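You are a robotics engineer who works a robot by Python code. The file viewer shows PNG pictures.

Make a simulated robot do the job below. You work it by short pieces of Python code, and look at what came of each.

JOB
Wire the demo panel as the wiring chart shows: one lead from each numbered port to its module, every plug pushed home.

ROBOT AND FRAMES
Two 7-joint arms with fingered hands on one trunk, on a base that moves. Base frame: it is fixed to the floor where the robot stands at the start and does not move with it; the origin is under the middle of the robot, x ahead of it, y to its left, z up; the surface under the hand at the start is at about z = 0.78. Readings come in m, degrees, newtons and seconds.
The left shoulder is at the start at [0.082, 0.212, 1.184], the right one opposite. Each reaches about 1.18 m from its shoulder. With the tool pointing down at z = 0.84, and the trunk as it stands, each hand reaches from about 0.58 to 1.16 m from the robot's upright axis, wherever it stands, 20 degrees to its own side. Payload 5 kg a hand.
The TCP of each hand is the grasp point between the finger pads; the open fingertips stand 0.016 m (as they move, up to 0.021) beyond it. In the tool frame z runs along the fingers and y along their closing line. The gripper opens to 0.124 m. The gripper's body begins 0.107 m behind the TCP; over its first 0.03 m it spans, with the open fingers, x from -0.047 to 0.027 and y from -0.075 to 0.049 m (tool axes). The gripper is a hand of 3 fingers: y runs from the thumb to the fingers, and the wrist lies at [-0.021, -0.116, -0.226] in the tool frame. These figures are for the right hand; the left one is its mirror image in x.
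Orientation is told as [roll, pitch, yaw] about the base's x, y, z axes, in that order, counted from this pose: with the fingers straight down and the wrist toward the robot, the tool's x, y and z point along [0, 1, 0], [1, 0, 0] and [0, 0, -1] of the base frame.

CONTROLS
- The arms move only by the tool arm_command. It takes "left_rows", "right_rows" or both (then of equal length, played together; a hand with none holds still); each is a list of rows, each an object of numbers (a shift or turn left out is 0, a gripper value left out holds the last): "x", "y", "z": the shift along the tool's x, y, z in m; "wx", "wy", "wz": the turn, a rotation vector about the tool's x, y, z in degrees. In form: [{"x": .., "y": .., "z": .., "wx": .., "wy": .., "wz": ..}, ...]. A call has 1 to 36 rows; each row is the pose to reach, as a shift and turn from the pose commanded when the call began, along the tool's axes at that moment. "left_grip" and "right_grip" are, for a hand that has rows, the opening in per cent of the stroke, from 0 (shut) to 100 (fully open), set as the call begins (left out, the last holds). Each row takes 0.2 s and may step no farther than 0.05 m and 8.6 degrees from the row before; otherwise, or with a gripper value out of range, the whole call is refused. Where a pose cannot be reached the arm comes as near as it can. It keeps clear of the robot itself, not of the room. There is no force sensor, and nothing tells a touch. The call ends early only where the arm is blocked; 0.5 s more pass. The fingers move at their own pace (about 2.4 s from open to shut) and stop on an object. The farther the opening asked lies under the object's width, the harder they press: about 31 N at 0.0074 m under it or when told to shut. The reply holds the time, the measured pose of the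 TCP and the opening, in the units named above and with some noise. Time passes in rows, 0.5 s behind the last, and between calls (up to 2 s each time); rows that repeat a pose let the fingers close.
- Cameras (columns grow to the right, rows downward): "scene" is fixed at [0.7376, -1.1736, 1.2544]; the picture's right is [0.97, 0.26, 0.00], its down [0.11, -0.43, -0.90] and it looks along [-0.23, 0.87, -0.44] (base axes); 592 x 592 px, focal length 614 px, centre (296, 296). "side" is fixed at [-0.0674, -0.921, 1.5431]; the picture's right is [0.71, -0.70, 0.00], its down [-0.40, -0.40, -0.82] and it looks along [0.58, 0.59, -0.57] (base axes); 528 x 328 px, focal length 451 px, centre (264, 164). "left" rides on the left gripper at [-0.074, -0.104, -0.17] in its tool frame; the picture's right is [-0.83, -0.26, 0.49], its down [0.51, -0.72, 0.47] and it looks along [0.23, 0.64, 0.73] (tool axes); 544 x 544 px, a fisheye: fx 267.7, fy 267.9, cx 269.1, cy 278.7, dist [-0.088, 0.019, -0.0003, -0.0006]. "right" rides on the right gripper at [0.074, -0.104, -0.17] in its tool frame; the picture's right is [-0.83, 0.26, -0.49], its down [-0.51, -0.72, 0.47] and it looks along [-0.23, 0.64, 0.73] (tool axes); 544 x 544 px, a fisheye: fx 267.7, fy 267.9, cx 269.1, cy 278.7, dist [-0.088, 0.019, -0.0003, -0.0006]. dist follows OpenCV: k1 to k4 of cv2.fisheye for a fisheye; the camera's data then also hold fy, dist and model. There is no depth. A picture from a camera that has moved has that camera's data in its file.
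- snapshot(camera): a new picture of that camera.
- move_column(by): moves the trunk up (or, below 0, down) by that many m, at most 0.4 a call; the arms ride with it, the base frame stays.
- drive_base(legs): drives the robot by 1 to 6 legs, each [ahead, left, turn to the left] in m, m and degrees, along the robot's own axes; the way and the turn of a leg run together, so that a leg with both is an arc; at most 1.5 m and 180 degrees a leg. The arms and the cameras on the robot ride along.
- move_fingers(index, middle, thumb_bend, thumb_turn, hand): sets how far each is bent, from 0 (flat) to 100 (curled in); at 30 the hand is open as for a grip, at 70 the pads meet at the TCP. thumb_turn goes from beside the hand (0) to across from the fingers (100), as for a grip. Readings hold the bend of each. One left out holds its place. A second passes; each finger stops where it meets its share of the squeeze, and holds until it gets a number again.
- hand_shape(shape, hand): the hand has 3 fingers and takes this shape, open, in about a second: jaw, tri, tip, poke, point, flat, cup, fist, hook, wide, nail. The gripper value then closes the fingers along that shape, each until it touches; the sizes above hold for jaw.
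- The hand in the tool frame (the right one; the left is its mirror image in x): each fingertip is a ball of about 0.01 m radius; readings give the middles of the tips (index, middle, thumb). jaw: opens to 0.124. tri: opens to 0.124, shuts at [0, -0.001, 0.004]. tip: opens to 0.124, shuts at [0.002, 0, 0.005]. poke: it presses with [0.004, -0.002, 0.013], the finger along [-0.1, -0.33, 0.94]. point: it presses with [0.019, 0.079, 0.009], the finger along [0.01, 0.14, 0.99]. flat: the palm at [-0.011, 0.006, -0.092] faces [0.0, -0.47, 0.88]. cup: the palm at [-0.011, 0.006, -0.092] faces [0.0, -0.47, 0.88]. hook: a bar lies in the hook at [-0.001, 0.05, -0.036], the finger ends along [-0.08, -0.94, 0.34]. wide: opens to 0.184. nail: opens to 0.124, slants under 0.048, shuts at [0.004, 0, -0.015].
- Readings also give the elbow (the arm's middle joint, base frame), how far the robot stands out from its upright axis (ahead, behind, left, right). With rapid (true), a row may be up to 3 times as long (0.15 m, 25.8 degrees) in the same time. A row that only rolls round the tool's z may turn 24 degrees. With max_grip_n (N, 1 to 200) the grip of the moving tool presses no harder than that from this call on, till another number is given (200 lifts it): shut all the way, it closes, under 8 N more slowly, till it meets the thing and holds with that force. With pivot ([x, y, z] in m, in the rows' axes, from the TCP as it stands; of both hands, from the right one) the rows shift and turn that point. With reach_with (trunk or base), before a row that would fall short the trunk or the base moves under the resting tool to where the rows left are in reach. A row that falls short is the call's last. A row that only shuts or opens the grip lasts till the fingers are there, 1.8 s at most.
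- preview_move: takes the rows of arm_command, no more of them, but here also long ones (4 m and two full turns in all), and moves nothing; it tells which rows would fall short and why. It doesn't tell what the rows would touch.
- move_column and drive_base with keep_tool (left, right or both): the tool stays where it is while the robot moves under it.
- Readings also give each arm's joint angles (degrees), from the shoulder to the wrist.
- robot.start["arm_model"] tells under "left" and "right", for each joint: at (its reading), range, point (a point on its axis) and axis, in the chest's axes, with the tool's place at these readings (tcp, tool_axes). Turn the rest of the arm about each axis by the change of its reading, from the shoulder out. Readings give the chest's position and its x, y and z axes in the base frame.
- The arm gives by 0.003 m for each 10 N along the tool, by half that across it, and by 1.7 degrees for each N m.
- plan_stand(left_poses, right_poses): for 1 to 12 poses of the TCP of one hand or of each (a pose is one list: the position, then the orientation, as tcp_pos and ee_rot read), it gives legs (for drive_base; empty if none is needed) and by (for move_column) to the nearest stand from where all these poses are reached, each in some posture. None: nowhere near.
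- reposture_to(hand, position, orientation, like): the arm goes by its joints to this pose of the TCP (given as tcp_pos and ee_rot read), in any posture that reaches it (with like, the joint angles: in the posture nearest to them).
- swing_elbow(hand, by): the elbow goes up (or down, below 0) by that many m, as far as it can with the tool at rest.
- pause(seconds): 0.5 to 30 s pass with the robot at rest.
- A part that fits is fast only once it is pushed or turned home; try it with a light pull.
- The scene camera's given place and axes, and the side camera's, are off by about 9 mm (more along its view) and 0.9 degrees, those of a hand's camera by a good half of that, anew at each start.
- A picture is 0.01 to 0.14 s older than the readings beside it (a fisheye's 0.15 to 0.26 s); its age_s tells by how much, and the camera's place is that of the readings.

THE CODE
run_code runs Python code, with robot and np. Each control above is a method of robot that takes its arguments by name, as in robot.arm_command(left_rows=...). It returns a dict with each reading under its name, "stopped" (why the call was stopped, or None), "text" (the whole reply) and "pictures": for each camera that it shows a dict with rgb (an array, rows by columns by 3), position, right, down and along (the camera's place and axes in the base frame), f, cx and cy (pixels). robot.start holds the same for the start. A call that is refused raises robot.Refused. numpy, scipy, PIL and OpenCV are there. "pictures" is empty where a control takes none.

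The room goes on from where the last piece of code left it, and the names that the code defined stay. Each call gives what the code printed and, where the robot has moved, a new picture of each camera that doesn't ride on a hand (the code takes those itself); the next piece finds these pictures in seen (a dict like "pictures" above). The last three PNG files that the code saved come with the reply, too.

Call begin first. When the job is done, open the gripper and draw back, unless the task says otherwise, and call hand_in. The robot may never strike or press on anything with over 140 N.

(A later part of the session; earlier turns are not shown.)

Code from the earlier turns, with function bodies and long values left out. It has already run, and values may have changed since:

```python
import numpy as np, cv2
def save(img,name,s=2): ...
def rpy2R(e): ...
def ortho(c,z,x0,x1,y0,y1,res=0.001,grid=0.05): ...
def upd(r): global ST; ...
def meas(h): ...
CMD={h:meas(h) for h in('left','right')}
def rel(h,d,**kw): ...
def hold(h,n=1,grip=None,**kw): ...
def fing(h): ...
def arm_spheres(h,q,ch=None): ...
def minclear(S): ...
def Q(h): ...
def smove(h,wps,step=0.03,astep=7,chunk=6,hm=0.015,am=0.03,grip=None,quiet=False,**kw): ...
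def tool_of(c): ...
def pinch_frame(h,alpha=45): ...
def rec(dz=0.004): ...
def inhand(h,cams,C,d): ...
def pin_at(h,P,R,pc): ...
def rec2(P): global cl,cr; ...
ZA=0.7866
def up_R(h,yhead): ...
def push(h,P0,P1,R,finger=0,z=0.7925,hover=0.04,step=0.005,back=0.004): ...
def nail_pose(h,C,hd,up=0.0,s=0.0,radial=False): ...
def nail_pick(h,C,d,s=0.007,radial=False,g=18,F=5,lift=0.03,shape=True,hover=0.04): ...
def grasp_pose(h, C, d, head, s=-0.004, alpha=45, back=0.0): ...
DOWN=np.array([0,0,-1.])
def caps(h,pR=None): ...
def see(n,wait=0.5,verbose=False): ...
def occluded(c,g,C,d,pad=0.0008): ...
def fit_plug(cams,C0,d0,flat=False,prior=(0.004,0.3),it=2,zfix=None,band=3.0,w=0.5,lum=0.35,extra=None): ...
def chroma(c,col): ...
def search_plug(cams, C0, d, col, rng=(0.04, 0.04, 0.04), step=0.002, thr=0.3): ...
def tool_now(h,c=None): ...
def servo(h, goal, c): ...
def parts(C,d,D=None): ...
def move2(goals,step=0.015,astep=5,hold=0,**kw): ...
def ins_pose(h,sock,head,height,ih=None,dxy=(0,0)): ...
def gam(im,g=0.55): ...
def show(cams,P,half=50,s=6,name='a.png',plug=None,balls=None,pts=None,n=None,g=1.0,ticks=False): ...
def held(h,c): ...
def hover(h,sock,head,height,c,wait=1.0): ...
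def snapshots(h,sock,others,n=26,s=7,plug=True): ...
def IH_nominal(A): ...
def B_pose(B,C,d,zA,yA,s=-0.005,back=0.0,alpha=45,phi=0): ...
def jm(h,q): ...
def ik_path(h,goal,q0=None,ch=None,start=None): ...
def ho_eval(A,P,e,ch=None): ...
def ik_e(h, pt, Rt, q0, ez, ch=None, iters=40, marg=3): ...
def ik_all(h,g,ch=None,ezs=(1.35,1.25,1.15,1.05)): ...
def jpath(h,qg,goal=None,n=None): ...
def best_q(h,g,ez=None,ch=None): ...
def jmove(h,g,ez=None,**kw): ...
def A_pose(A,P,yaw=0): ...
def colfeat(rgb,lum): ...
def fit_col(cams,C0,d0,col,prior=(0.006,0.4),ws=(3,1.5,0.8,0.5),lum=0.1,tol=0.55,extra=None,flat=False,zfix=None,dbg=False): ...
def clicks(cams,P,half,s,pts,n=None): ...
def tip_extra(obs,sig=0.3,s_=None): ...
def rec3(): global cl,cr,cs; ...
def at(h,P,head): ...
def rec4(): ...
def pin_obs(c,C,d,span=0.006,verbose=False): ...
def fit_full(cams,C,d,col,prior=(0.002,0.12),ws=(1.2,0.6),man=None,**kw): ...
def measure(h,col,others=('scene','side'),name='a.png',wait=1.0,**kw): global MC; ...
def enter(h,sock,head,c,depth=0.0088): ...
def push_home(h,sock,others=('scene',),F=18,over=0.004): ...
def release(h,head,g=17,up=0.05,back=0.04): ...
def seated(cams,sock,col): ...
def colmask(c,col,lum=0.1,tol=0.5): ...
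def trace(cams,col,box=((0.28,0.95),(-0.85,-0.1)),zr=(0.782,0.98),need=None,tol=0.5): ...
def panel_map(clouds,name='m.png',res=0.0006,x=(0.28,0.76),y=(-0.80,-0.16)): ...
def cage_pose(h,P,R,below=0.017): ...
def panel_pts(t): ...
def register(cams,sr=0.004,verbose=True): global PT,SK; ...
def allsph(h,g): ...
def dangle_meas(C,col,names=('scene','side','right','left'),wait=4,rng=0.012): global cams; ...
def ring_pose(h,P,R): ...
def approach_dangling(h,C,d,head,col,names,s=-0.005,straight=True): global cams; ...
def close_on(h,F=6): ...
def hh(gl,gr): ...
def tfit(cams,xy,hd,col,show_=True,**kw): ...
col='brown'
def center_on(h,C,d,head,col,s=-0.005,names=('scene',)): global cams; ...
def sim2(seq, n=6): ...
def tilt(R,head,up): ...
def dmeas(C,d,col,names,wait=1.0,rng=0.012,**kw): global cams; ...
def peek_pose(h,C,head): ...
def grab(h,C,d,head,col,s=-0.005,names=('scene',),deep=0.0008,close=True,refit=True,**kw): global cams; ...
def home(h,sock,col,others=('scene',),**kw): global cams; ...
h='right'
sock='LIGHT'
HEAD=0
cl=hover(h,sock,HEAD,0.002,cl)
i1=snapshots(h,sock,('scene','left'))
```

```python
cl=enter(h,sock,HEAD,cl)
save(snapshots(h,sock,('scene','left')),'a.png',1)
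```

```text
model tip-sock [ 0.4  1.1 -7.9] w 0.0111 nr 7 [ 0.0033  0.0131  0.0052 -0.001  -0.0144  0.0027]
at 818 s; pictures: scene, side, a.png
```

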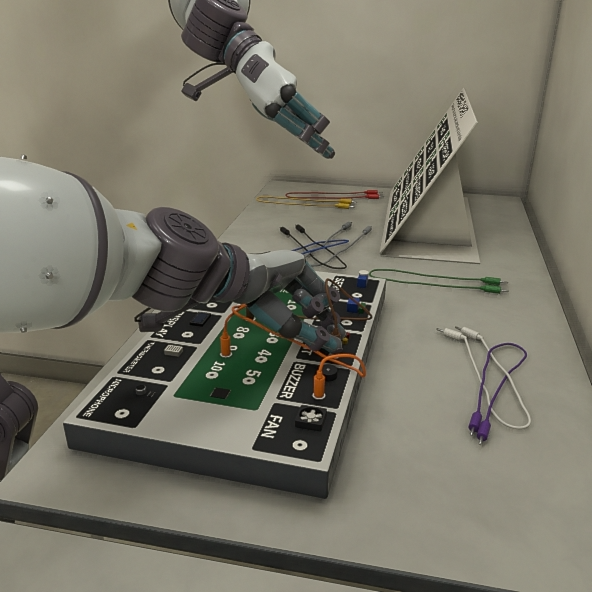

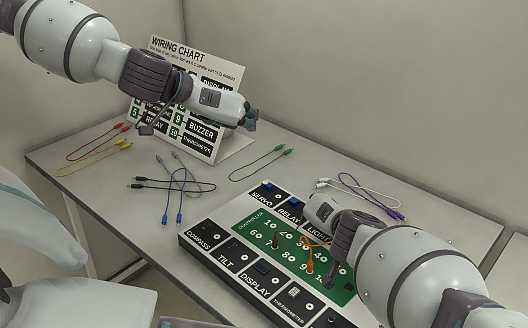

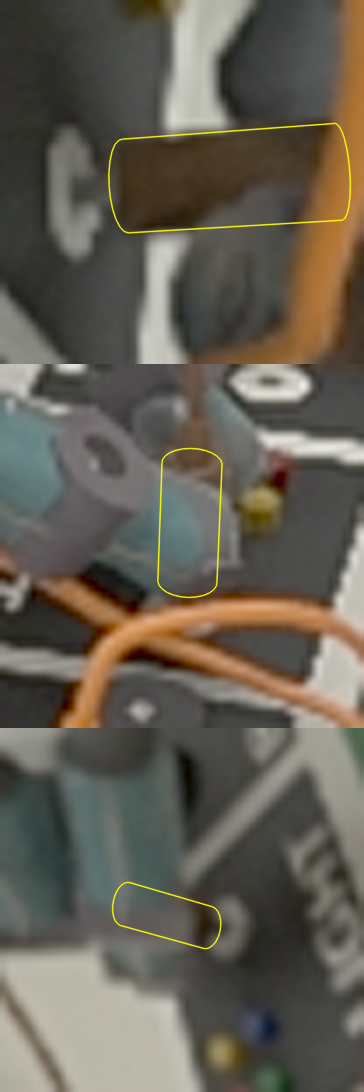

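```python
home(h,sock,col,('scene','left'))
```

```text
model tip-sock [ -0.1   0.9 -15.2] w 0.0085 nr 7 [ 0.002   0.0127  0.0044 -0.0027 -0.013   0.0033]
LIGHT seated centre mm [-0.   0.  14.2] nr 6
at 824 s; pictures: scene, side, a.png
```

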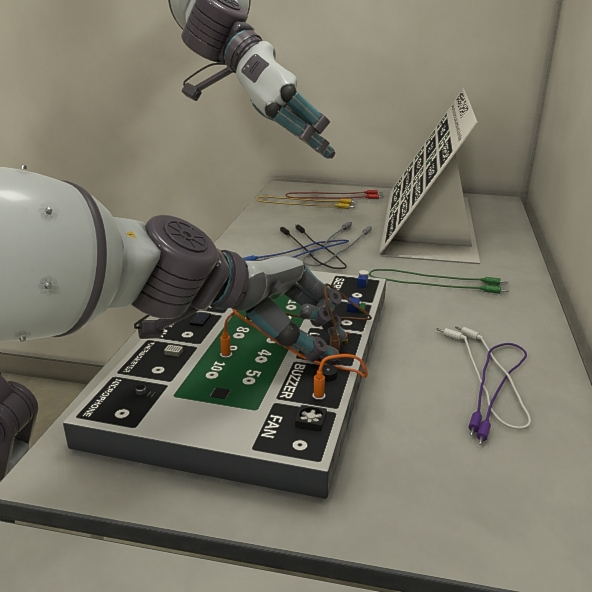

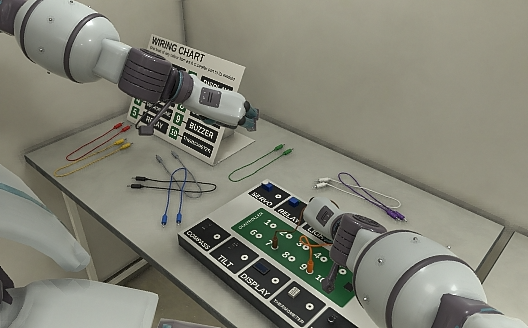

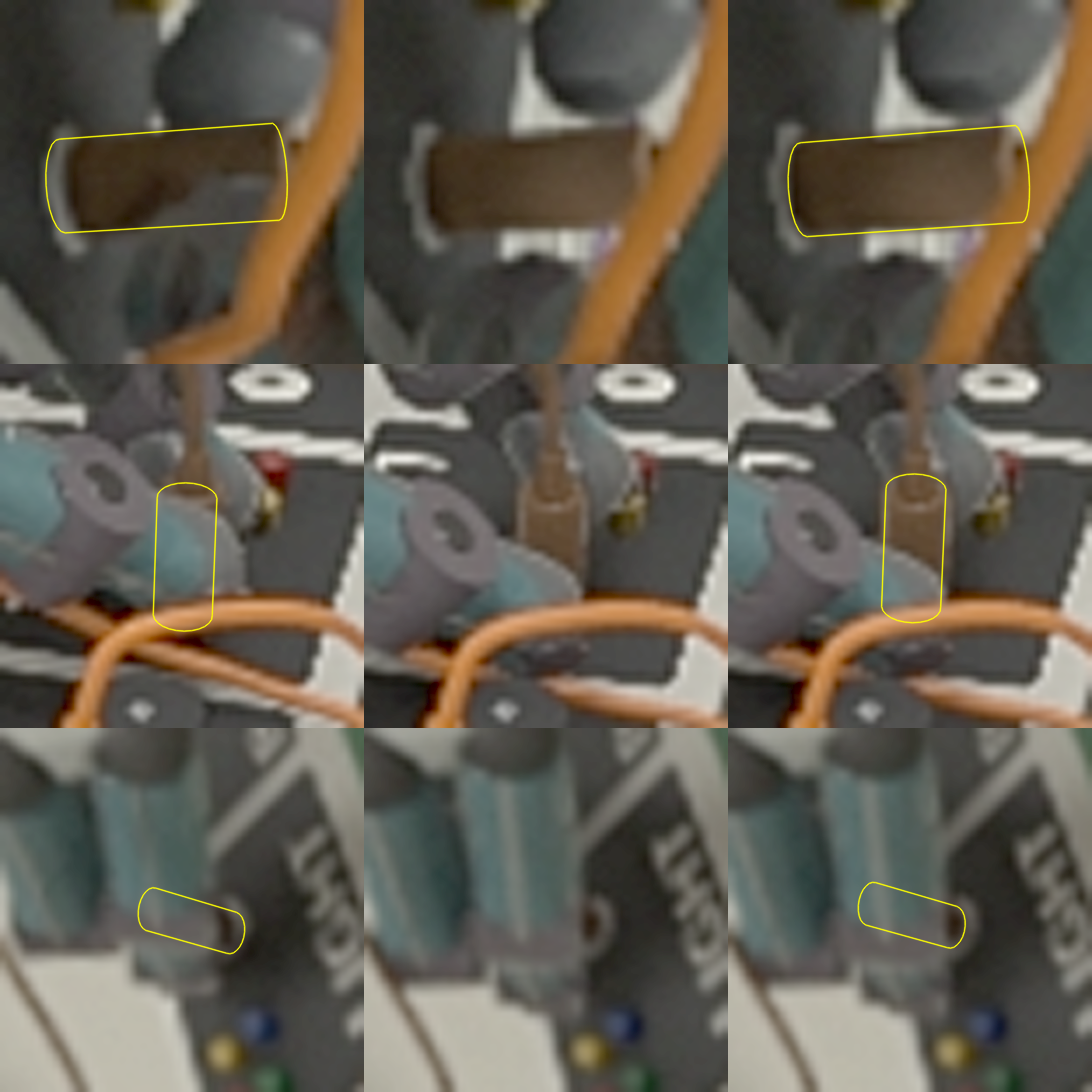

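```python
release(h,HEAD)
rel(h,[-0.01,0,0.04],step=0.012,quiet=True)
cams=[see('right',0.5),see('scene',0),see('left',0),see('side',0)]
show(cams,np.array([0.55,-0.49,0.87]),110,3,'a.png',n=2)
```

```text
at 828 s; pictures: scene, side, a.png
```

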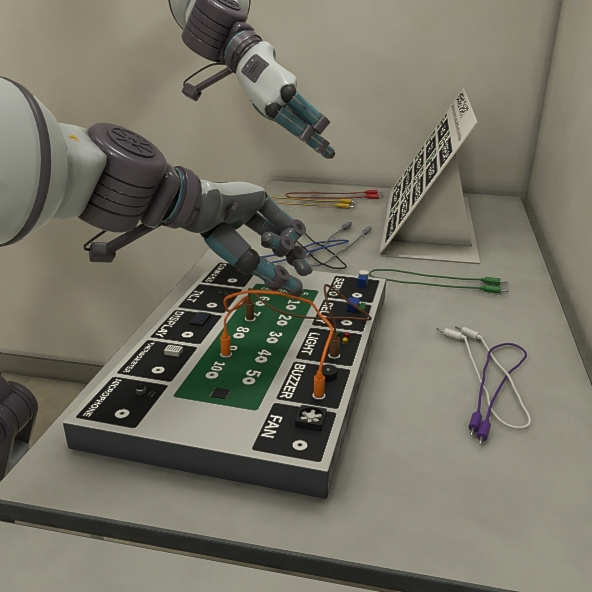

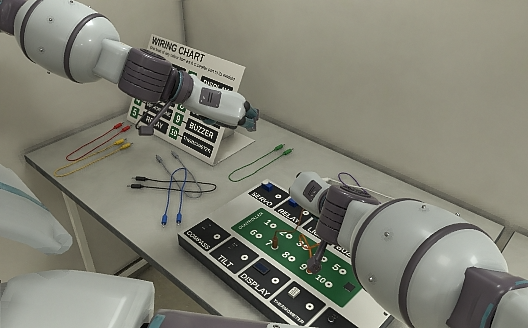

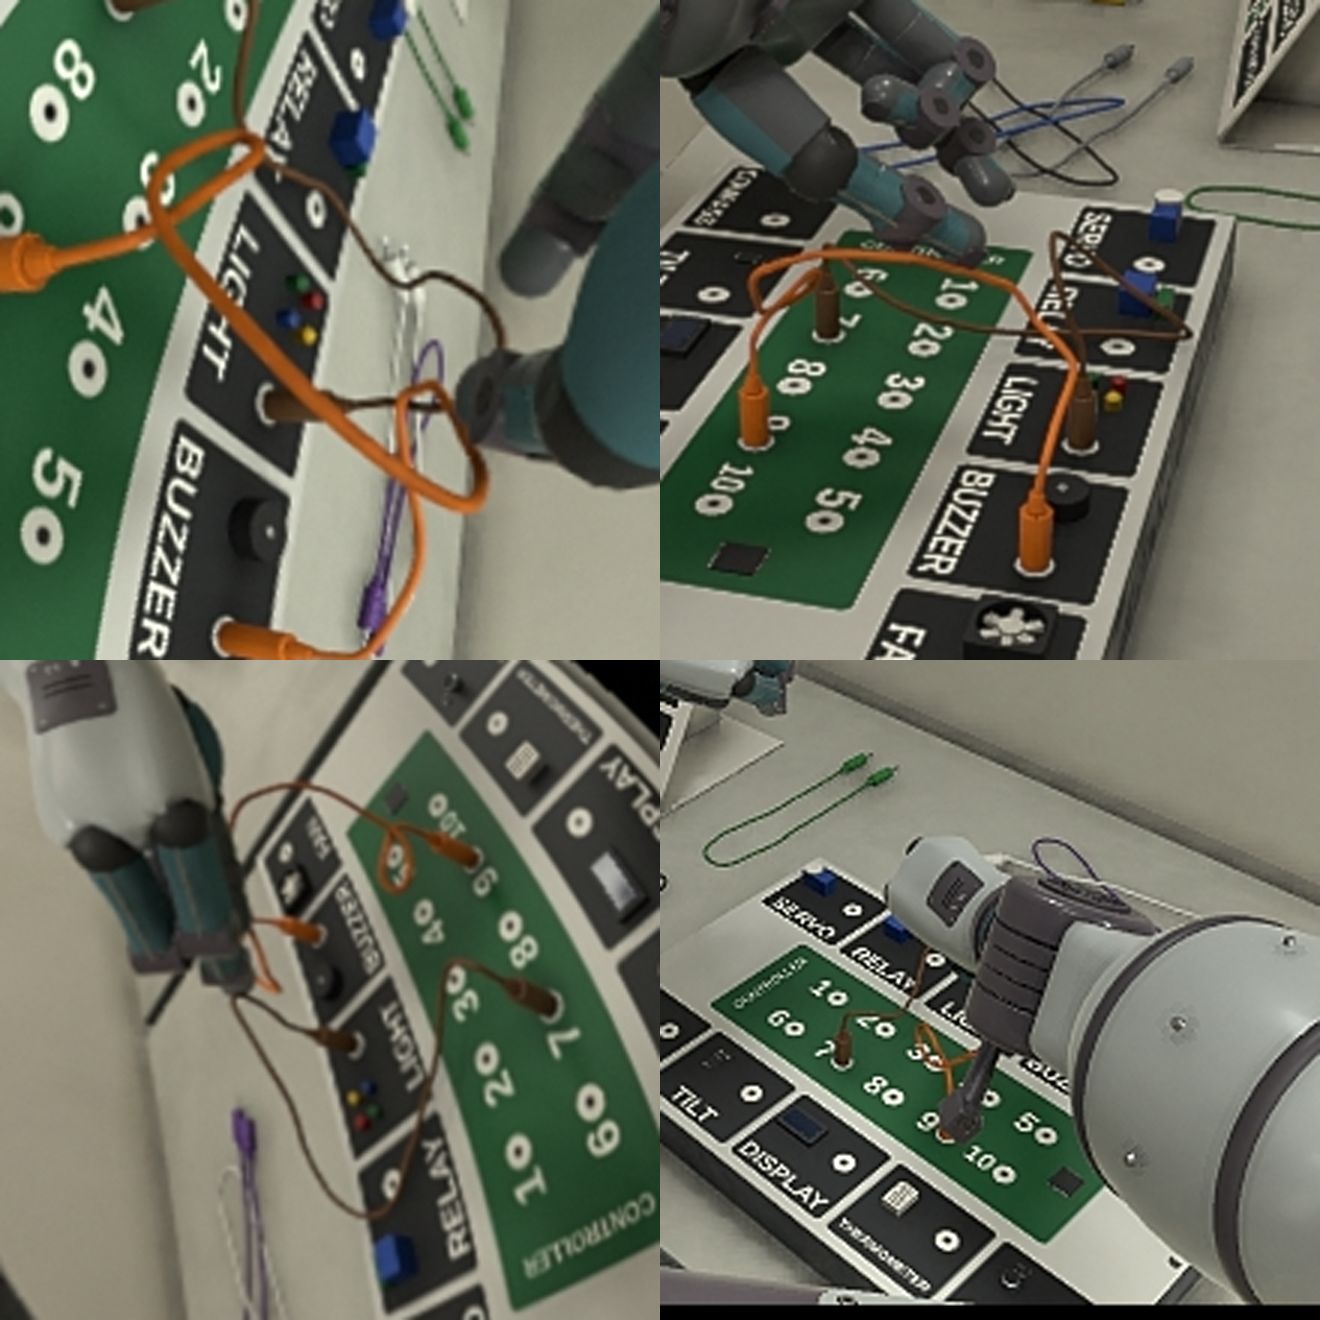

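```python
rel(h,[0,0,0.07],step=0.015,quiet=True)
c=see('scene',0.5)
print(smove(h,[(np.array([0.62,-0.56,1.06]),rpy2R([-20,0,40])),(np.array([0.66,-0.60,1.04]),rpy2R([0,20,-5]))]))
cams=[see('right',1.0),see('scene',0),see('left',0)]
panel_map({k:trace(cams,k,need=2,tol=0.3) for k in ('orange','brown')},'m.png',res=0.0007)
for s_,c_ in (('9','orange'),('BUZZER','orange'),('7','brown'),('LIGHT','brown')): seated(cams,s_,c_)
register(cams[:2]); save(cams[0]['rgb'],'b.png',2)
```

```text
right p [ 0.6598 -0.6001  1.0404] rpy [0.2, 20.2, -5.2] w 0.0202 q [119.0, 32.2, -106.0, 80.2, 85.5, -69.9, 54.6] elb [0.3005, -0.9091, 1.3598]
   arm (0.259, 'wall') hand (0.19, 'wall') aa 0.231
True
9 seated centre mm [-0.2 -0.1 14.6] [ 0.01 -0.02 -1.  ]
BUZZER seated centre mm [-0.1 -0.3 15.2] [ 0.   -0.01 -1.  ]
7 seated centre mm [-0.5 -0.5 14.7] [ 0.07 -0.04 -1.  ]
LIGHT seated centre mm [-1.3  0.6 16. ] [ 0.09 -0.05 -0.99]
panel shift mm [-7.68 -5.18] turn deg -1.955 n 29 rms 0.02
at 835 s; pictures: scene, side, m.png, b.png
```

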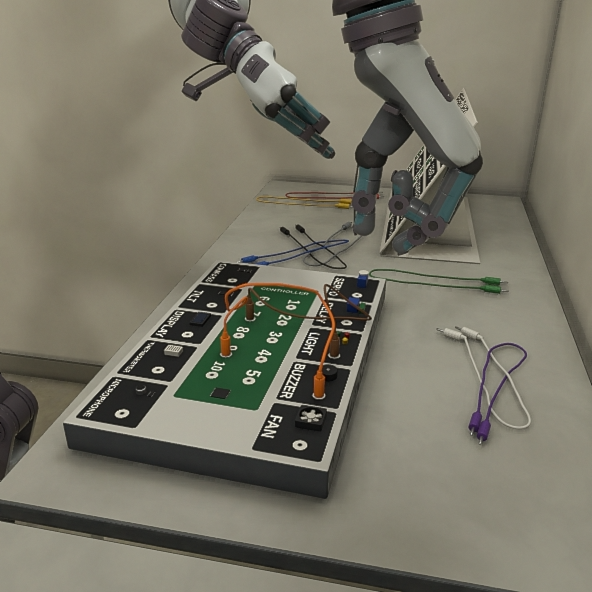

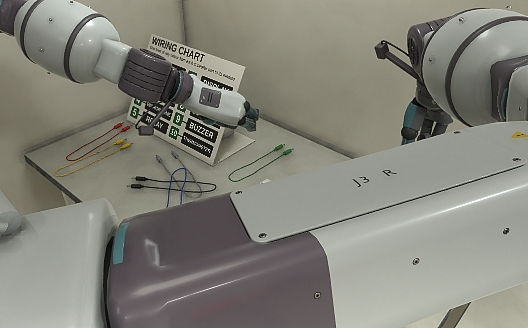

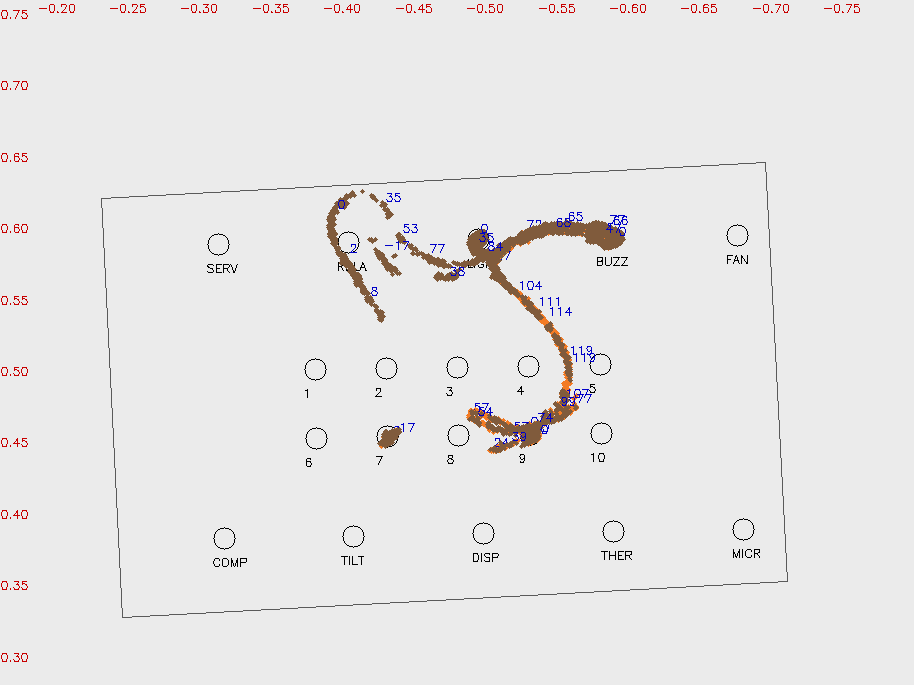

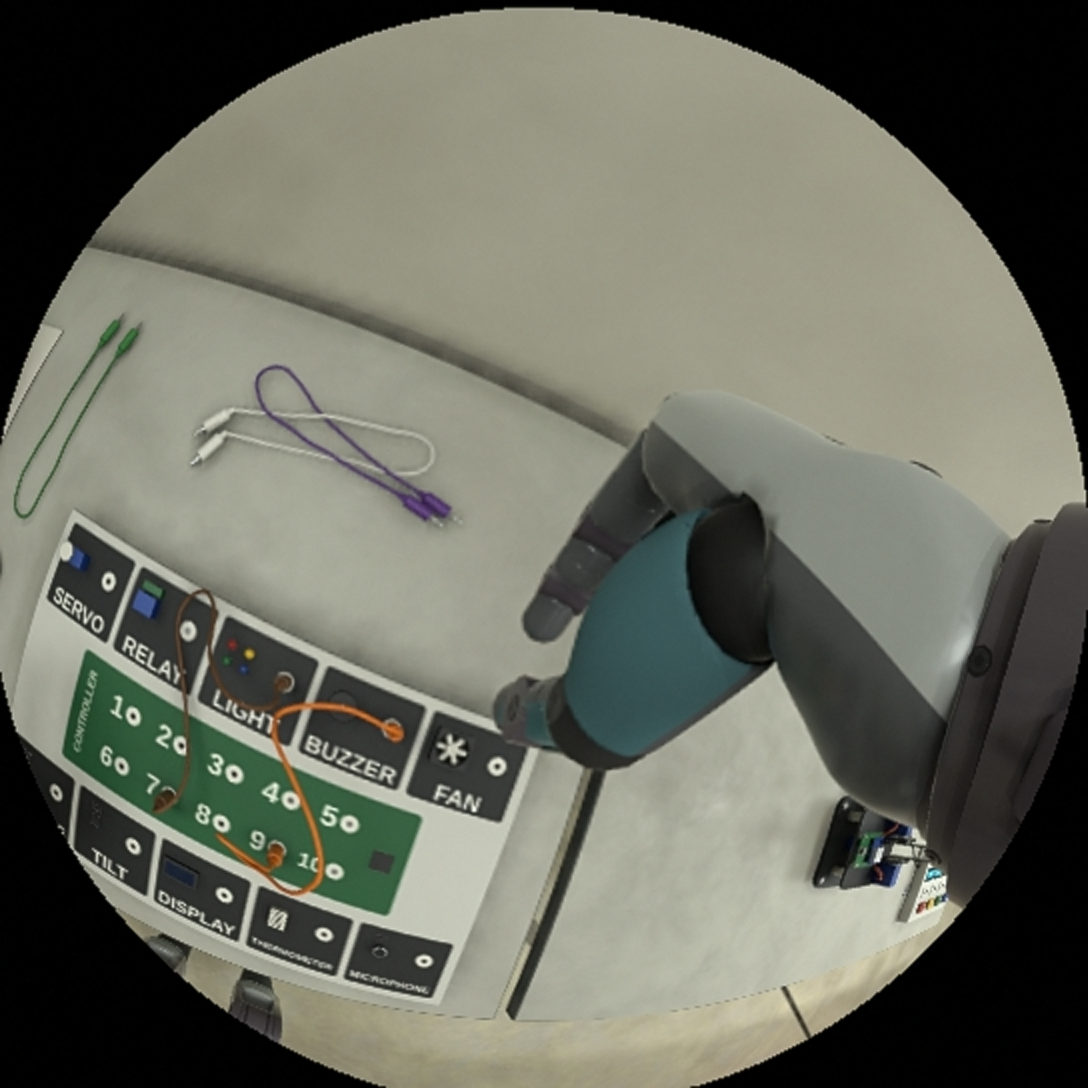

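```python
h='right'
upd(robot.hand_shape(shape='poke',hand=h))
print(smove(h,[(np.array([0.74,-0.64,0.93]),rpy2R([0,15,0]))]))
cams=[see('right',0.8),see('scene',0)]; print(cams[0].get('nr'))
save(np.hstack([ortho(c,0.7866,0.70,0.88,-0.62,-0.42,0.0003) for c in cams[:2]]),'b.png',1)
C1,d1=tfit(cams[:1],(0.778,-0.535),-100,'purple',False); C2,d2=tfit(cams[:1],(0.786,-0.551),-100,'purple')
```

```text
right p [ 0.7388 -0.6394  0.9292] rpy [0.0, 15.3, -0.2] w 0.0 q [108.9, 27.9, -106.1, 63.7, 82.0, -57.5, 41.0] elb [0.3177, -0.8748, 1.2892]
   arm (0.202, 'wall') hand (0.116, 'wall') aa 0.255
True
3
purple C [ 0.7772 -0.5368  0.7866] hd -95.1
purple C [ 0.7861 -0.55    0.7866] hd -98.4
at 839 s; pictures: scene, side, b.png, a.png
```

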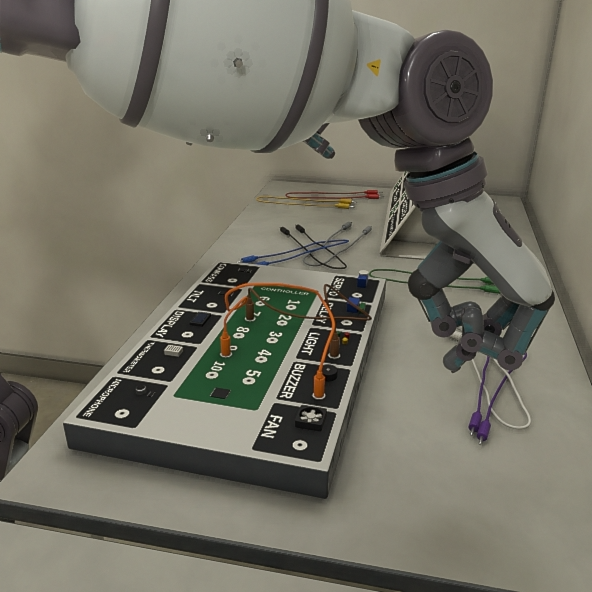

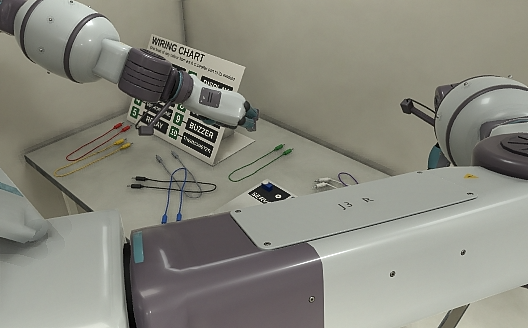

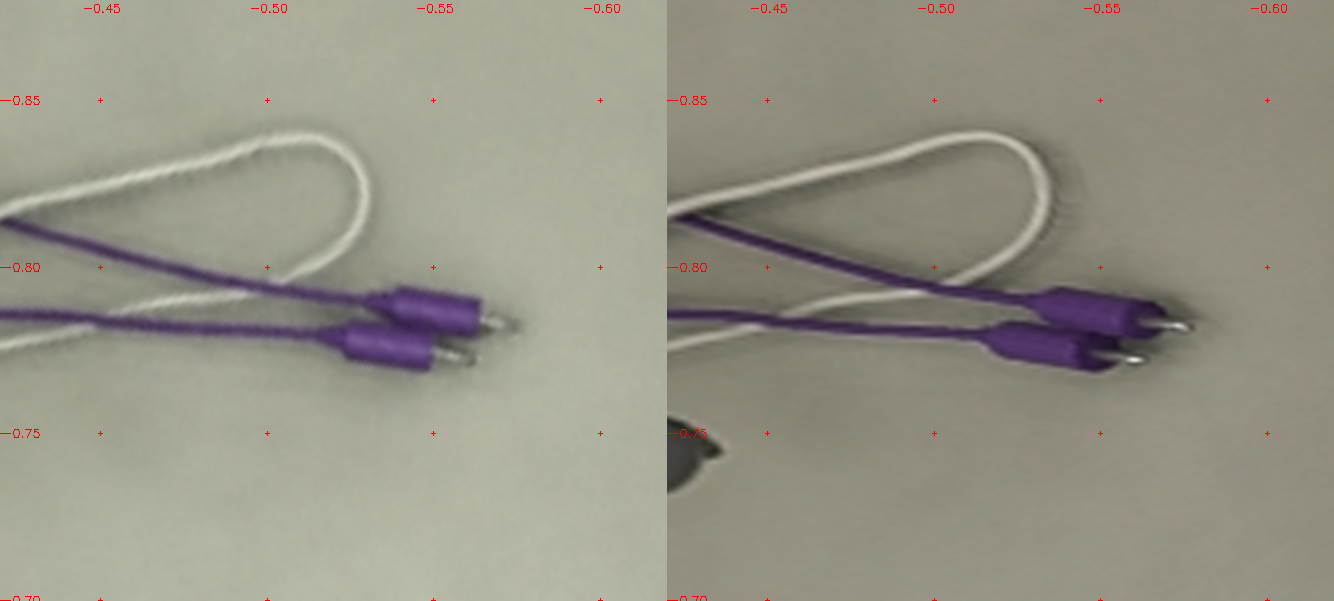

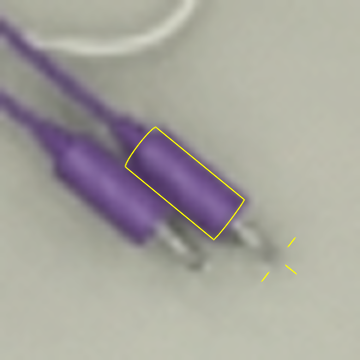

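```python
off=meas(h)[0]-tool_of(cams[0])[0]; print(off*1000)
P0=C2-d2*0.026+[0.0005,0,0]; P1=C2+d2*0.055
print(push(h,P0,P1,up_R(h,60),finger=0,z=0.8000))
print(smove(h,[(np.array([0.74,-0.68,0.93]),rpy2R([0,15,10]))]))
cams=[see('right',0.8),see('scene',0)]; print(cams[0].get('nr'))
save(np.hstack([ortho(c,0.7866,0.68,0.88,-0.68,-0.25,0.0005) for c in cams[:2]]),'b.png',1)
```

```text
[ 0.1223 -0.4406  0.3245]
right p [ 0.7933 -0.5264  0.8431] rpy [0.4, -0.1, 59.9] w 0.0 q [92.9, 10.3, -81.6, 27.6, 108.7, -53.0, -56.3] elb [0.3347, -0.7308, 1.1732]
   arm (0.133, 'wall') hand (0.082, 'table') aa 0.267
True
right p [ 0.7384 -0.678   0.9262] rpy [0.2, 14.9, 9.9] w 0.0 q [107.5, 31.2, -103.7, 62.6, 85.8, -55.2, 24.9] elb [0.3046, -0.8974, 1.2814]
   arm (0.2, 'wall') hand (0.118, 'wall') aa 0.292
True
2
at 852 s; pictures: scene, side, b.png
```

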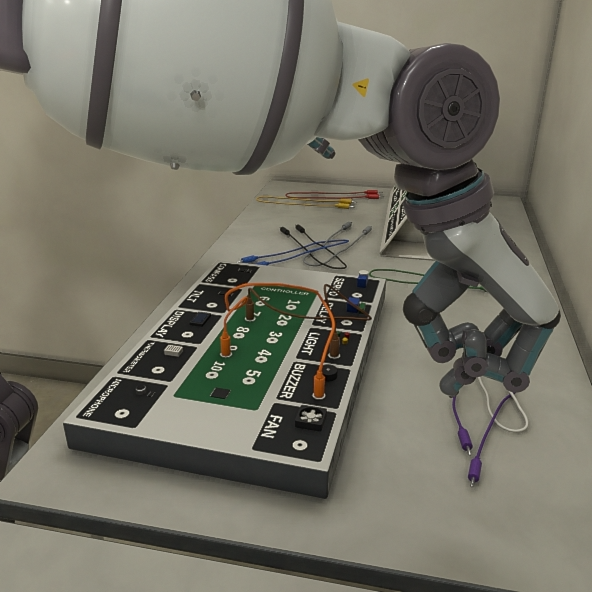

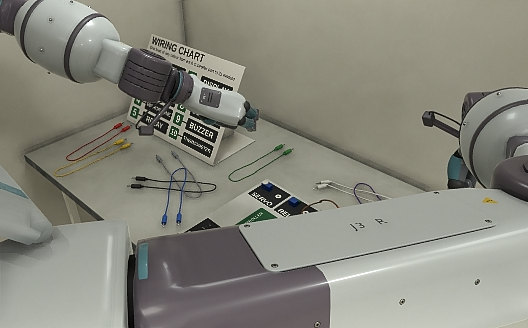

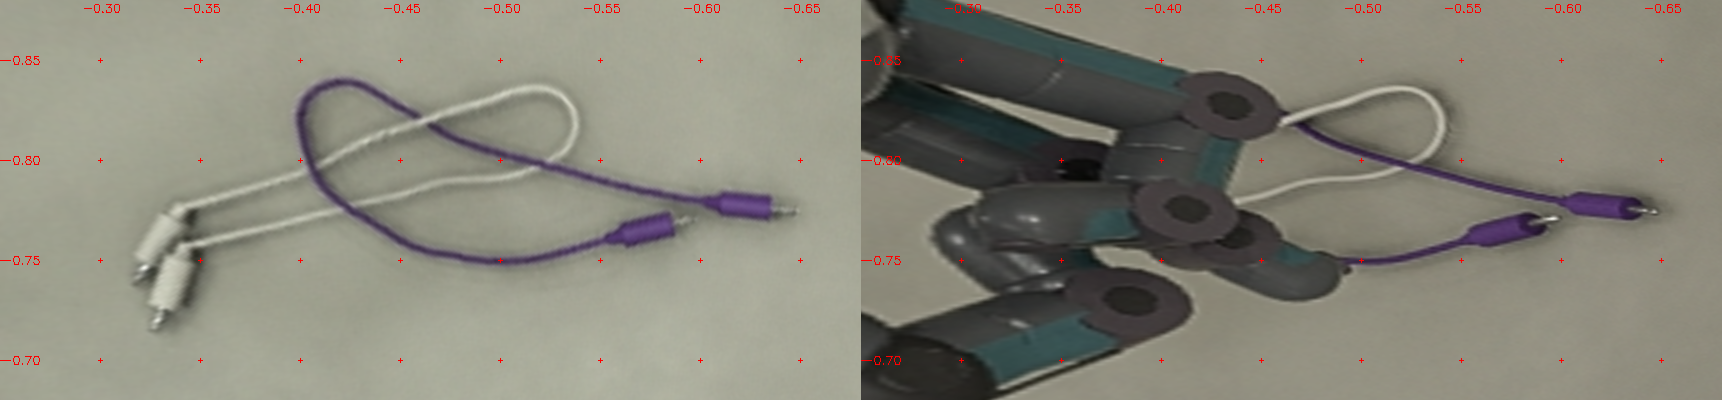

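```python
print(push(h,[0.757,-0.618],[0.825,-0.612],up_R(h,0),finger=0,z=0.7925))
rel(h,[-0.03,-0.01,0.03],quiet=True)
upd(robot.hand_shape(shape='nail',hand=h)); hold(h,1,18,max_grip_n=5)
g=nail_pose(h,np.array([0.766,-0.574,ZA]),-78,0.06,0.004)
print(smove(h,[(g[0]+[0,-0.03,0],g[1])],hm=0.0))
cams=[see('right',0.8),see('scene',0)]; print(cams[0].get('nr'))
save(np.hstack([ortho(c,0.7866,0.68,0.88,-0.68,-0.25,0.0005) for c in cams[:2]]),'b.png',1)
C,d=tfit(cams[:1],(0.766,-0.574),-78,'purple')
```

```text
right p [ 0.7553 -0.6219  0.8331] rpy [0.4, 0.3, 0.0] w 0.0 q [101.6, 28.3, -108.3, 67.7, 56.6, -42.1, 61.3] elb [0.3102, -0.8778, 1.231]
   arm (0.159, 'panel') hand (0.045, 'panel') aa 0.229
True
right p [ 0.7685 -0.6104  0.8337] rpy [0.0, 0.0, 7.0] w 0.0226 q [101.8, 26.7, -108.9, 64.1, 62.7, -37.5, 50.5] elb [0.3112, -0.8661, 1.2316]
   arm (0.159, 'panel') hand (0.057, 'panel') aa 0.232
True
None
purple C [ 0.761  -0.5799  0.7866] hd -62.4
at 868 s; pictures: scene, side, b.png, a.png
```

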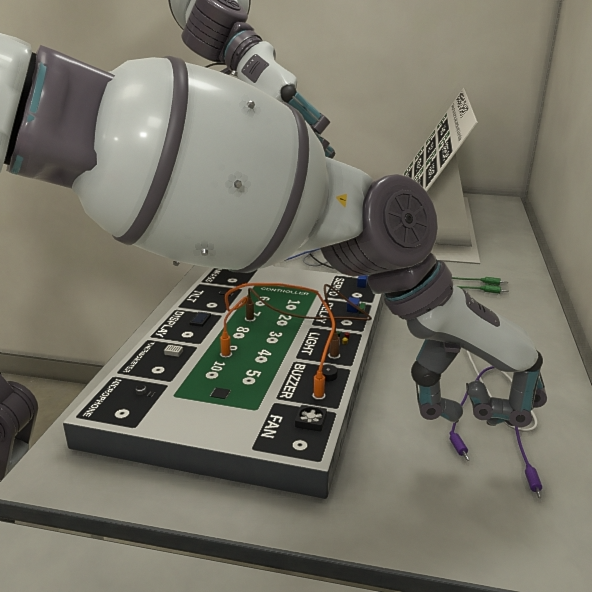

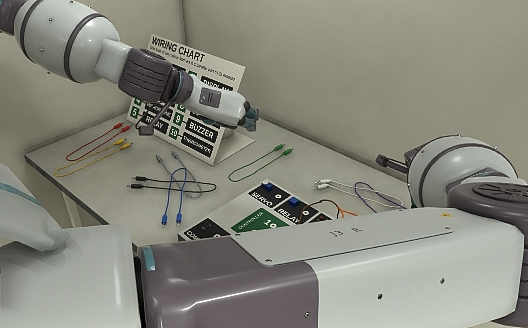

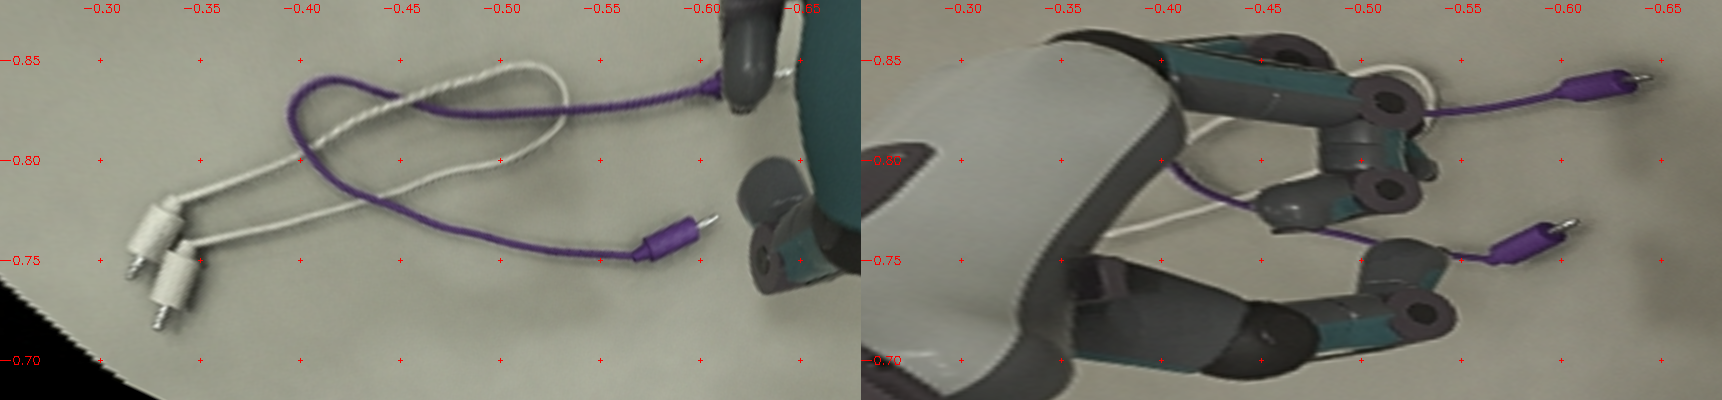

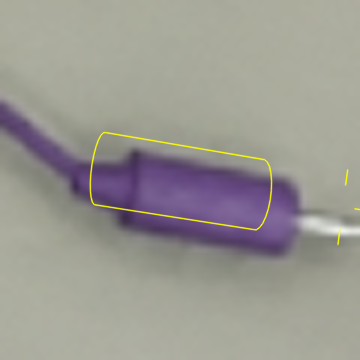

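```python
col='purple'; A='right'; B='left'
for k in cams: tfit([k],(0.761,-0.586),-62,col,False)
C,d=tfit(cams,(0.761,-0.586),-62,col)
off=meas(A)[0]-tool_of(cams[0])[0]; print(off*1000)
print(nail_pick(A,C+off*[1,1,0],d,s=0.004))
cams=[see(A,0.5),see('scene',0)]
show(cams,C+[0,0,0.03],60,4,'b.png',g=0.8)
```

```text
purple C [ 0.7604 -0.585   0.7866] hd -64.7
purple C [ 0.7581 -0.5826  0.7866] hd -65.7
purple C [ 0.7597 -0.5844  0.7866] hd -65.1
[-0.3557  1.2428 -0.2139]
right p [ 0.7622 -0.5896  0.8141] rpy [-0.2, 0.0, 19.9] w 0.0226 q [100.0, 25.5, -108.7, 60.9, 74.0, -31.1, 29.4] elb [0.3127, -0.8542, 1.2194]
   arm (0.14, 'panel') hand (0.047, 'panel') aa 0.234
tips z [0.7891 0.7909] mid-C [0.7272 1.3577 3.3911]
nail 0.0075 [75.0, 99.0, 50.0, 100.0] [[0.0062, 0.0126, -0.0148], [-0.0124, -0.0038, -0.0679], [0.0024, -0.0152, -0.0171]]
nail 0.0071 [74.0, 99.0, 50.0, 100.0] [[0.0062, 0.0126, -0.0148], [-0.0136, -0.0046, -0.0686], [0.0024, -0.0152, -0.0171]]
True
at 875 s; pictures: scene, side, a.png, b.png
```

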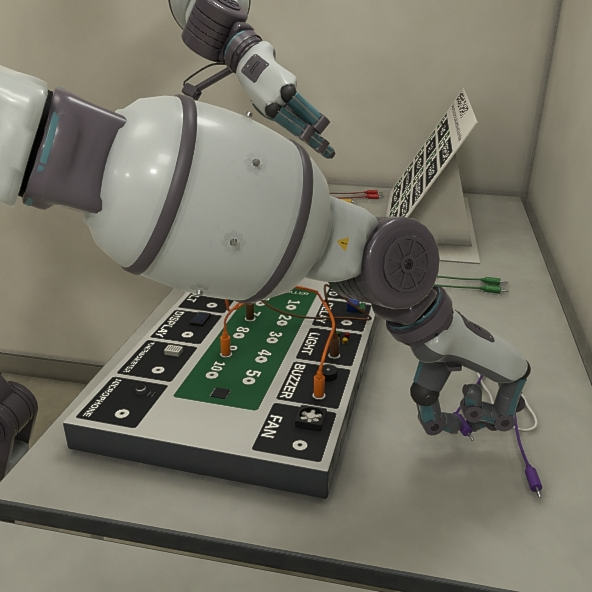

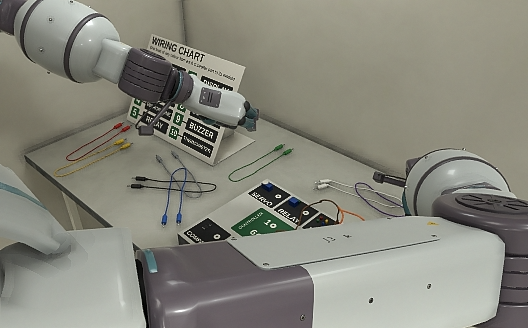

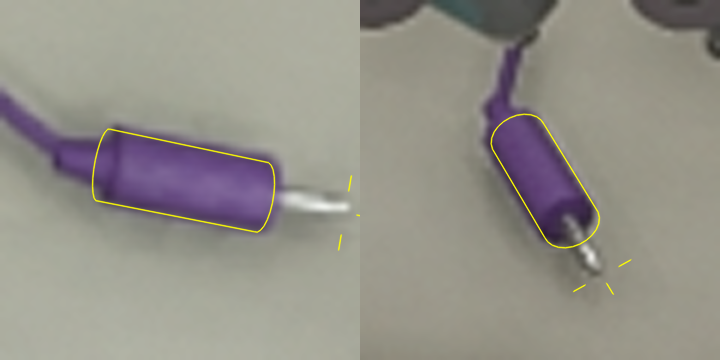

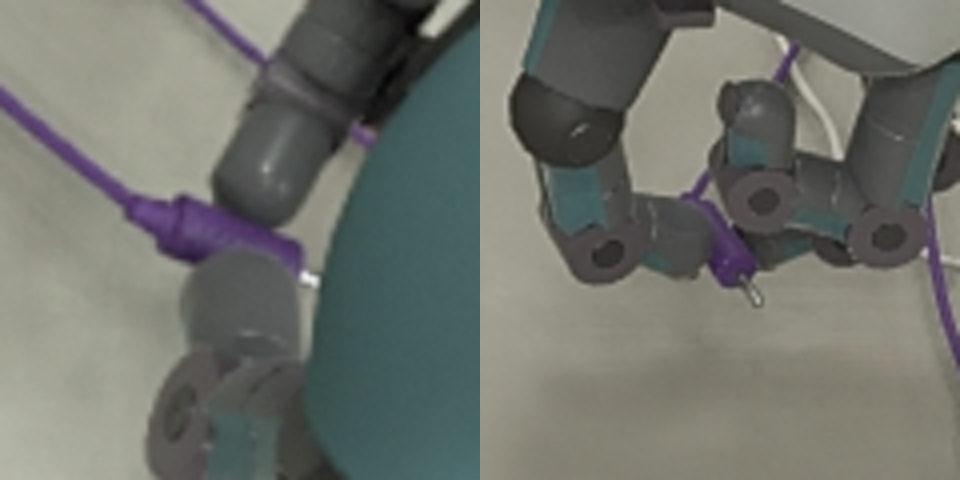

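```python
print(smove('left',[grasp_pose('left',(0.55,-0.17,1.07),DOWN,45)],quiet=True))
W=[(np.array([0.78,-0.53,0.90]),rpy2R([0,0,5])),(np.array([0.81,-0.43,1.0]),rpy2R([0,-10,-10])),(np.array([0.82,-0.42,1.10]),rpy2R([0,-20,-10]))]
print(smove(A,W,step=0.015,astep=4)); fing(A)
cams=[see(A,0.5),see('scene',0),see('left',0)]
show(cams,np.array([0.82,-0.48,0.84]),110,3,'a.png')
```

```text
True
right p [ 0.8188 -0.4202  1.0982] rpy [0.1, -19.6, -10.1] w 0.0054 q [117.2, 10.9, -107.7, 67.7, 44.5, -61.7, 86.3] elb [0.3506, -0.7409, 1.357]
   arm (0.243, 'wall') hand (0.056, 'wall') aa 0.13
True
nail 0.0054 [75.0, 100.0, 50.0, 100.0] [[0.0058, 0.0105, -0.0134], [-0.013, -0.0033, -0.0693], [0.0026, -0.0144, -0.0169]]
at 884 s; pictures: scene, side, a.png
```

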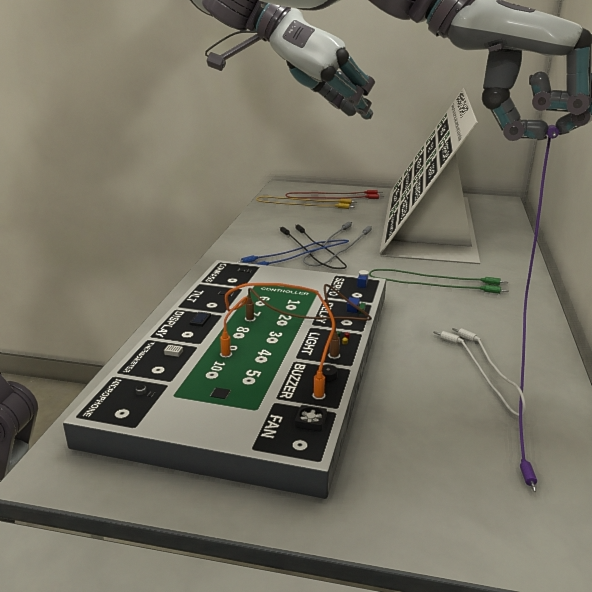

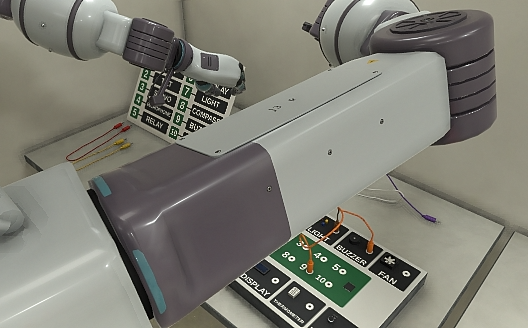

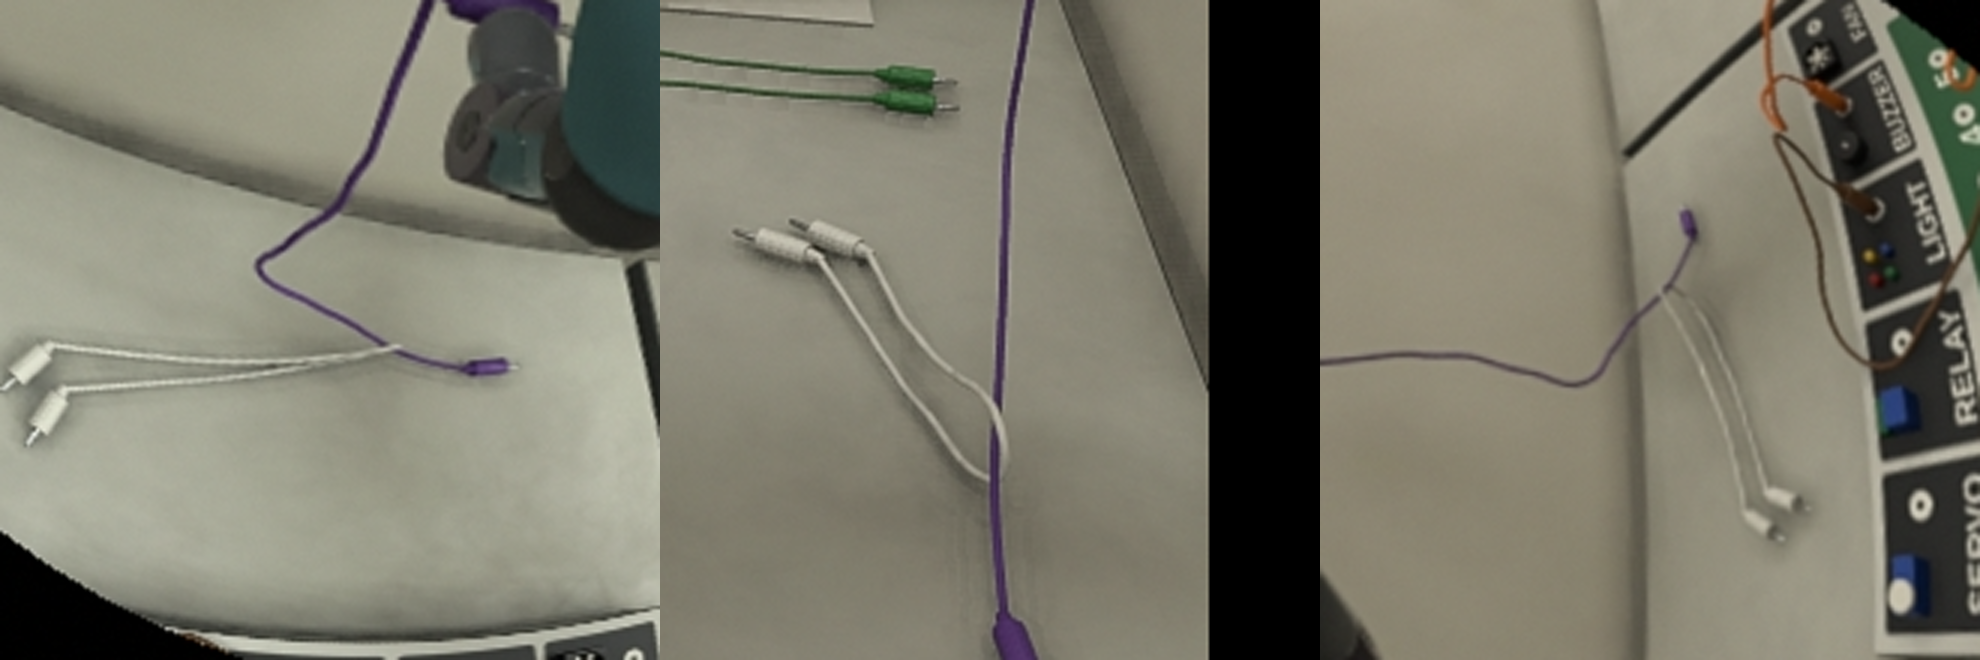

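```python
W=[(np.array([0.81,-0.47,1.18]),rpy2R([0,-25,-5])),(np.array([0.81,-0.50,1.30]),rpy2R([0,-32,0]))]
print(smove(A,W,step=0.01,astep=4)); fing(A)
cams=[see(A,1),see('scene',0),see('left',0)]
show(cams,np.array([0.81,-0.48,0.84]),110,3,'a.png')
```

```text
right p [ 0.8104 -0.5005  1.2994] rpy [0.3, -31.8, -0.2] w 0.0057 q [129.5, 25.3, -105.6, 81.8, 41.9, -54.3, 79.5] elb [0.3033, -0.8557, 1.453]
   arm (0.288, 'wall') hand (0.08, 'wall') aa 0.274
True
nail 0.0057 [75.0, 100.0, 50.0, 100.0] [[0.0059, 0.0114, -0.0154], [-0.013, -0.0033, -0.0693], [0.0032, -0.0167, -0.0153]]
at 891 s; pictures: scene, side, a.png
```

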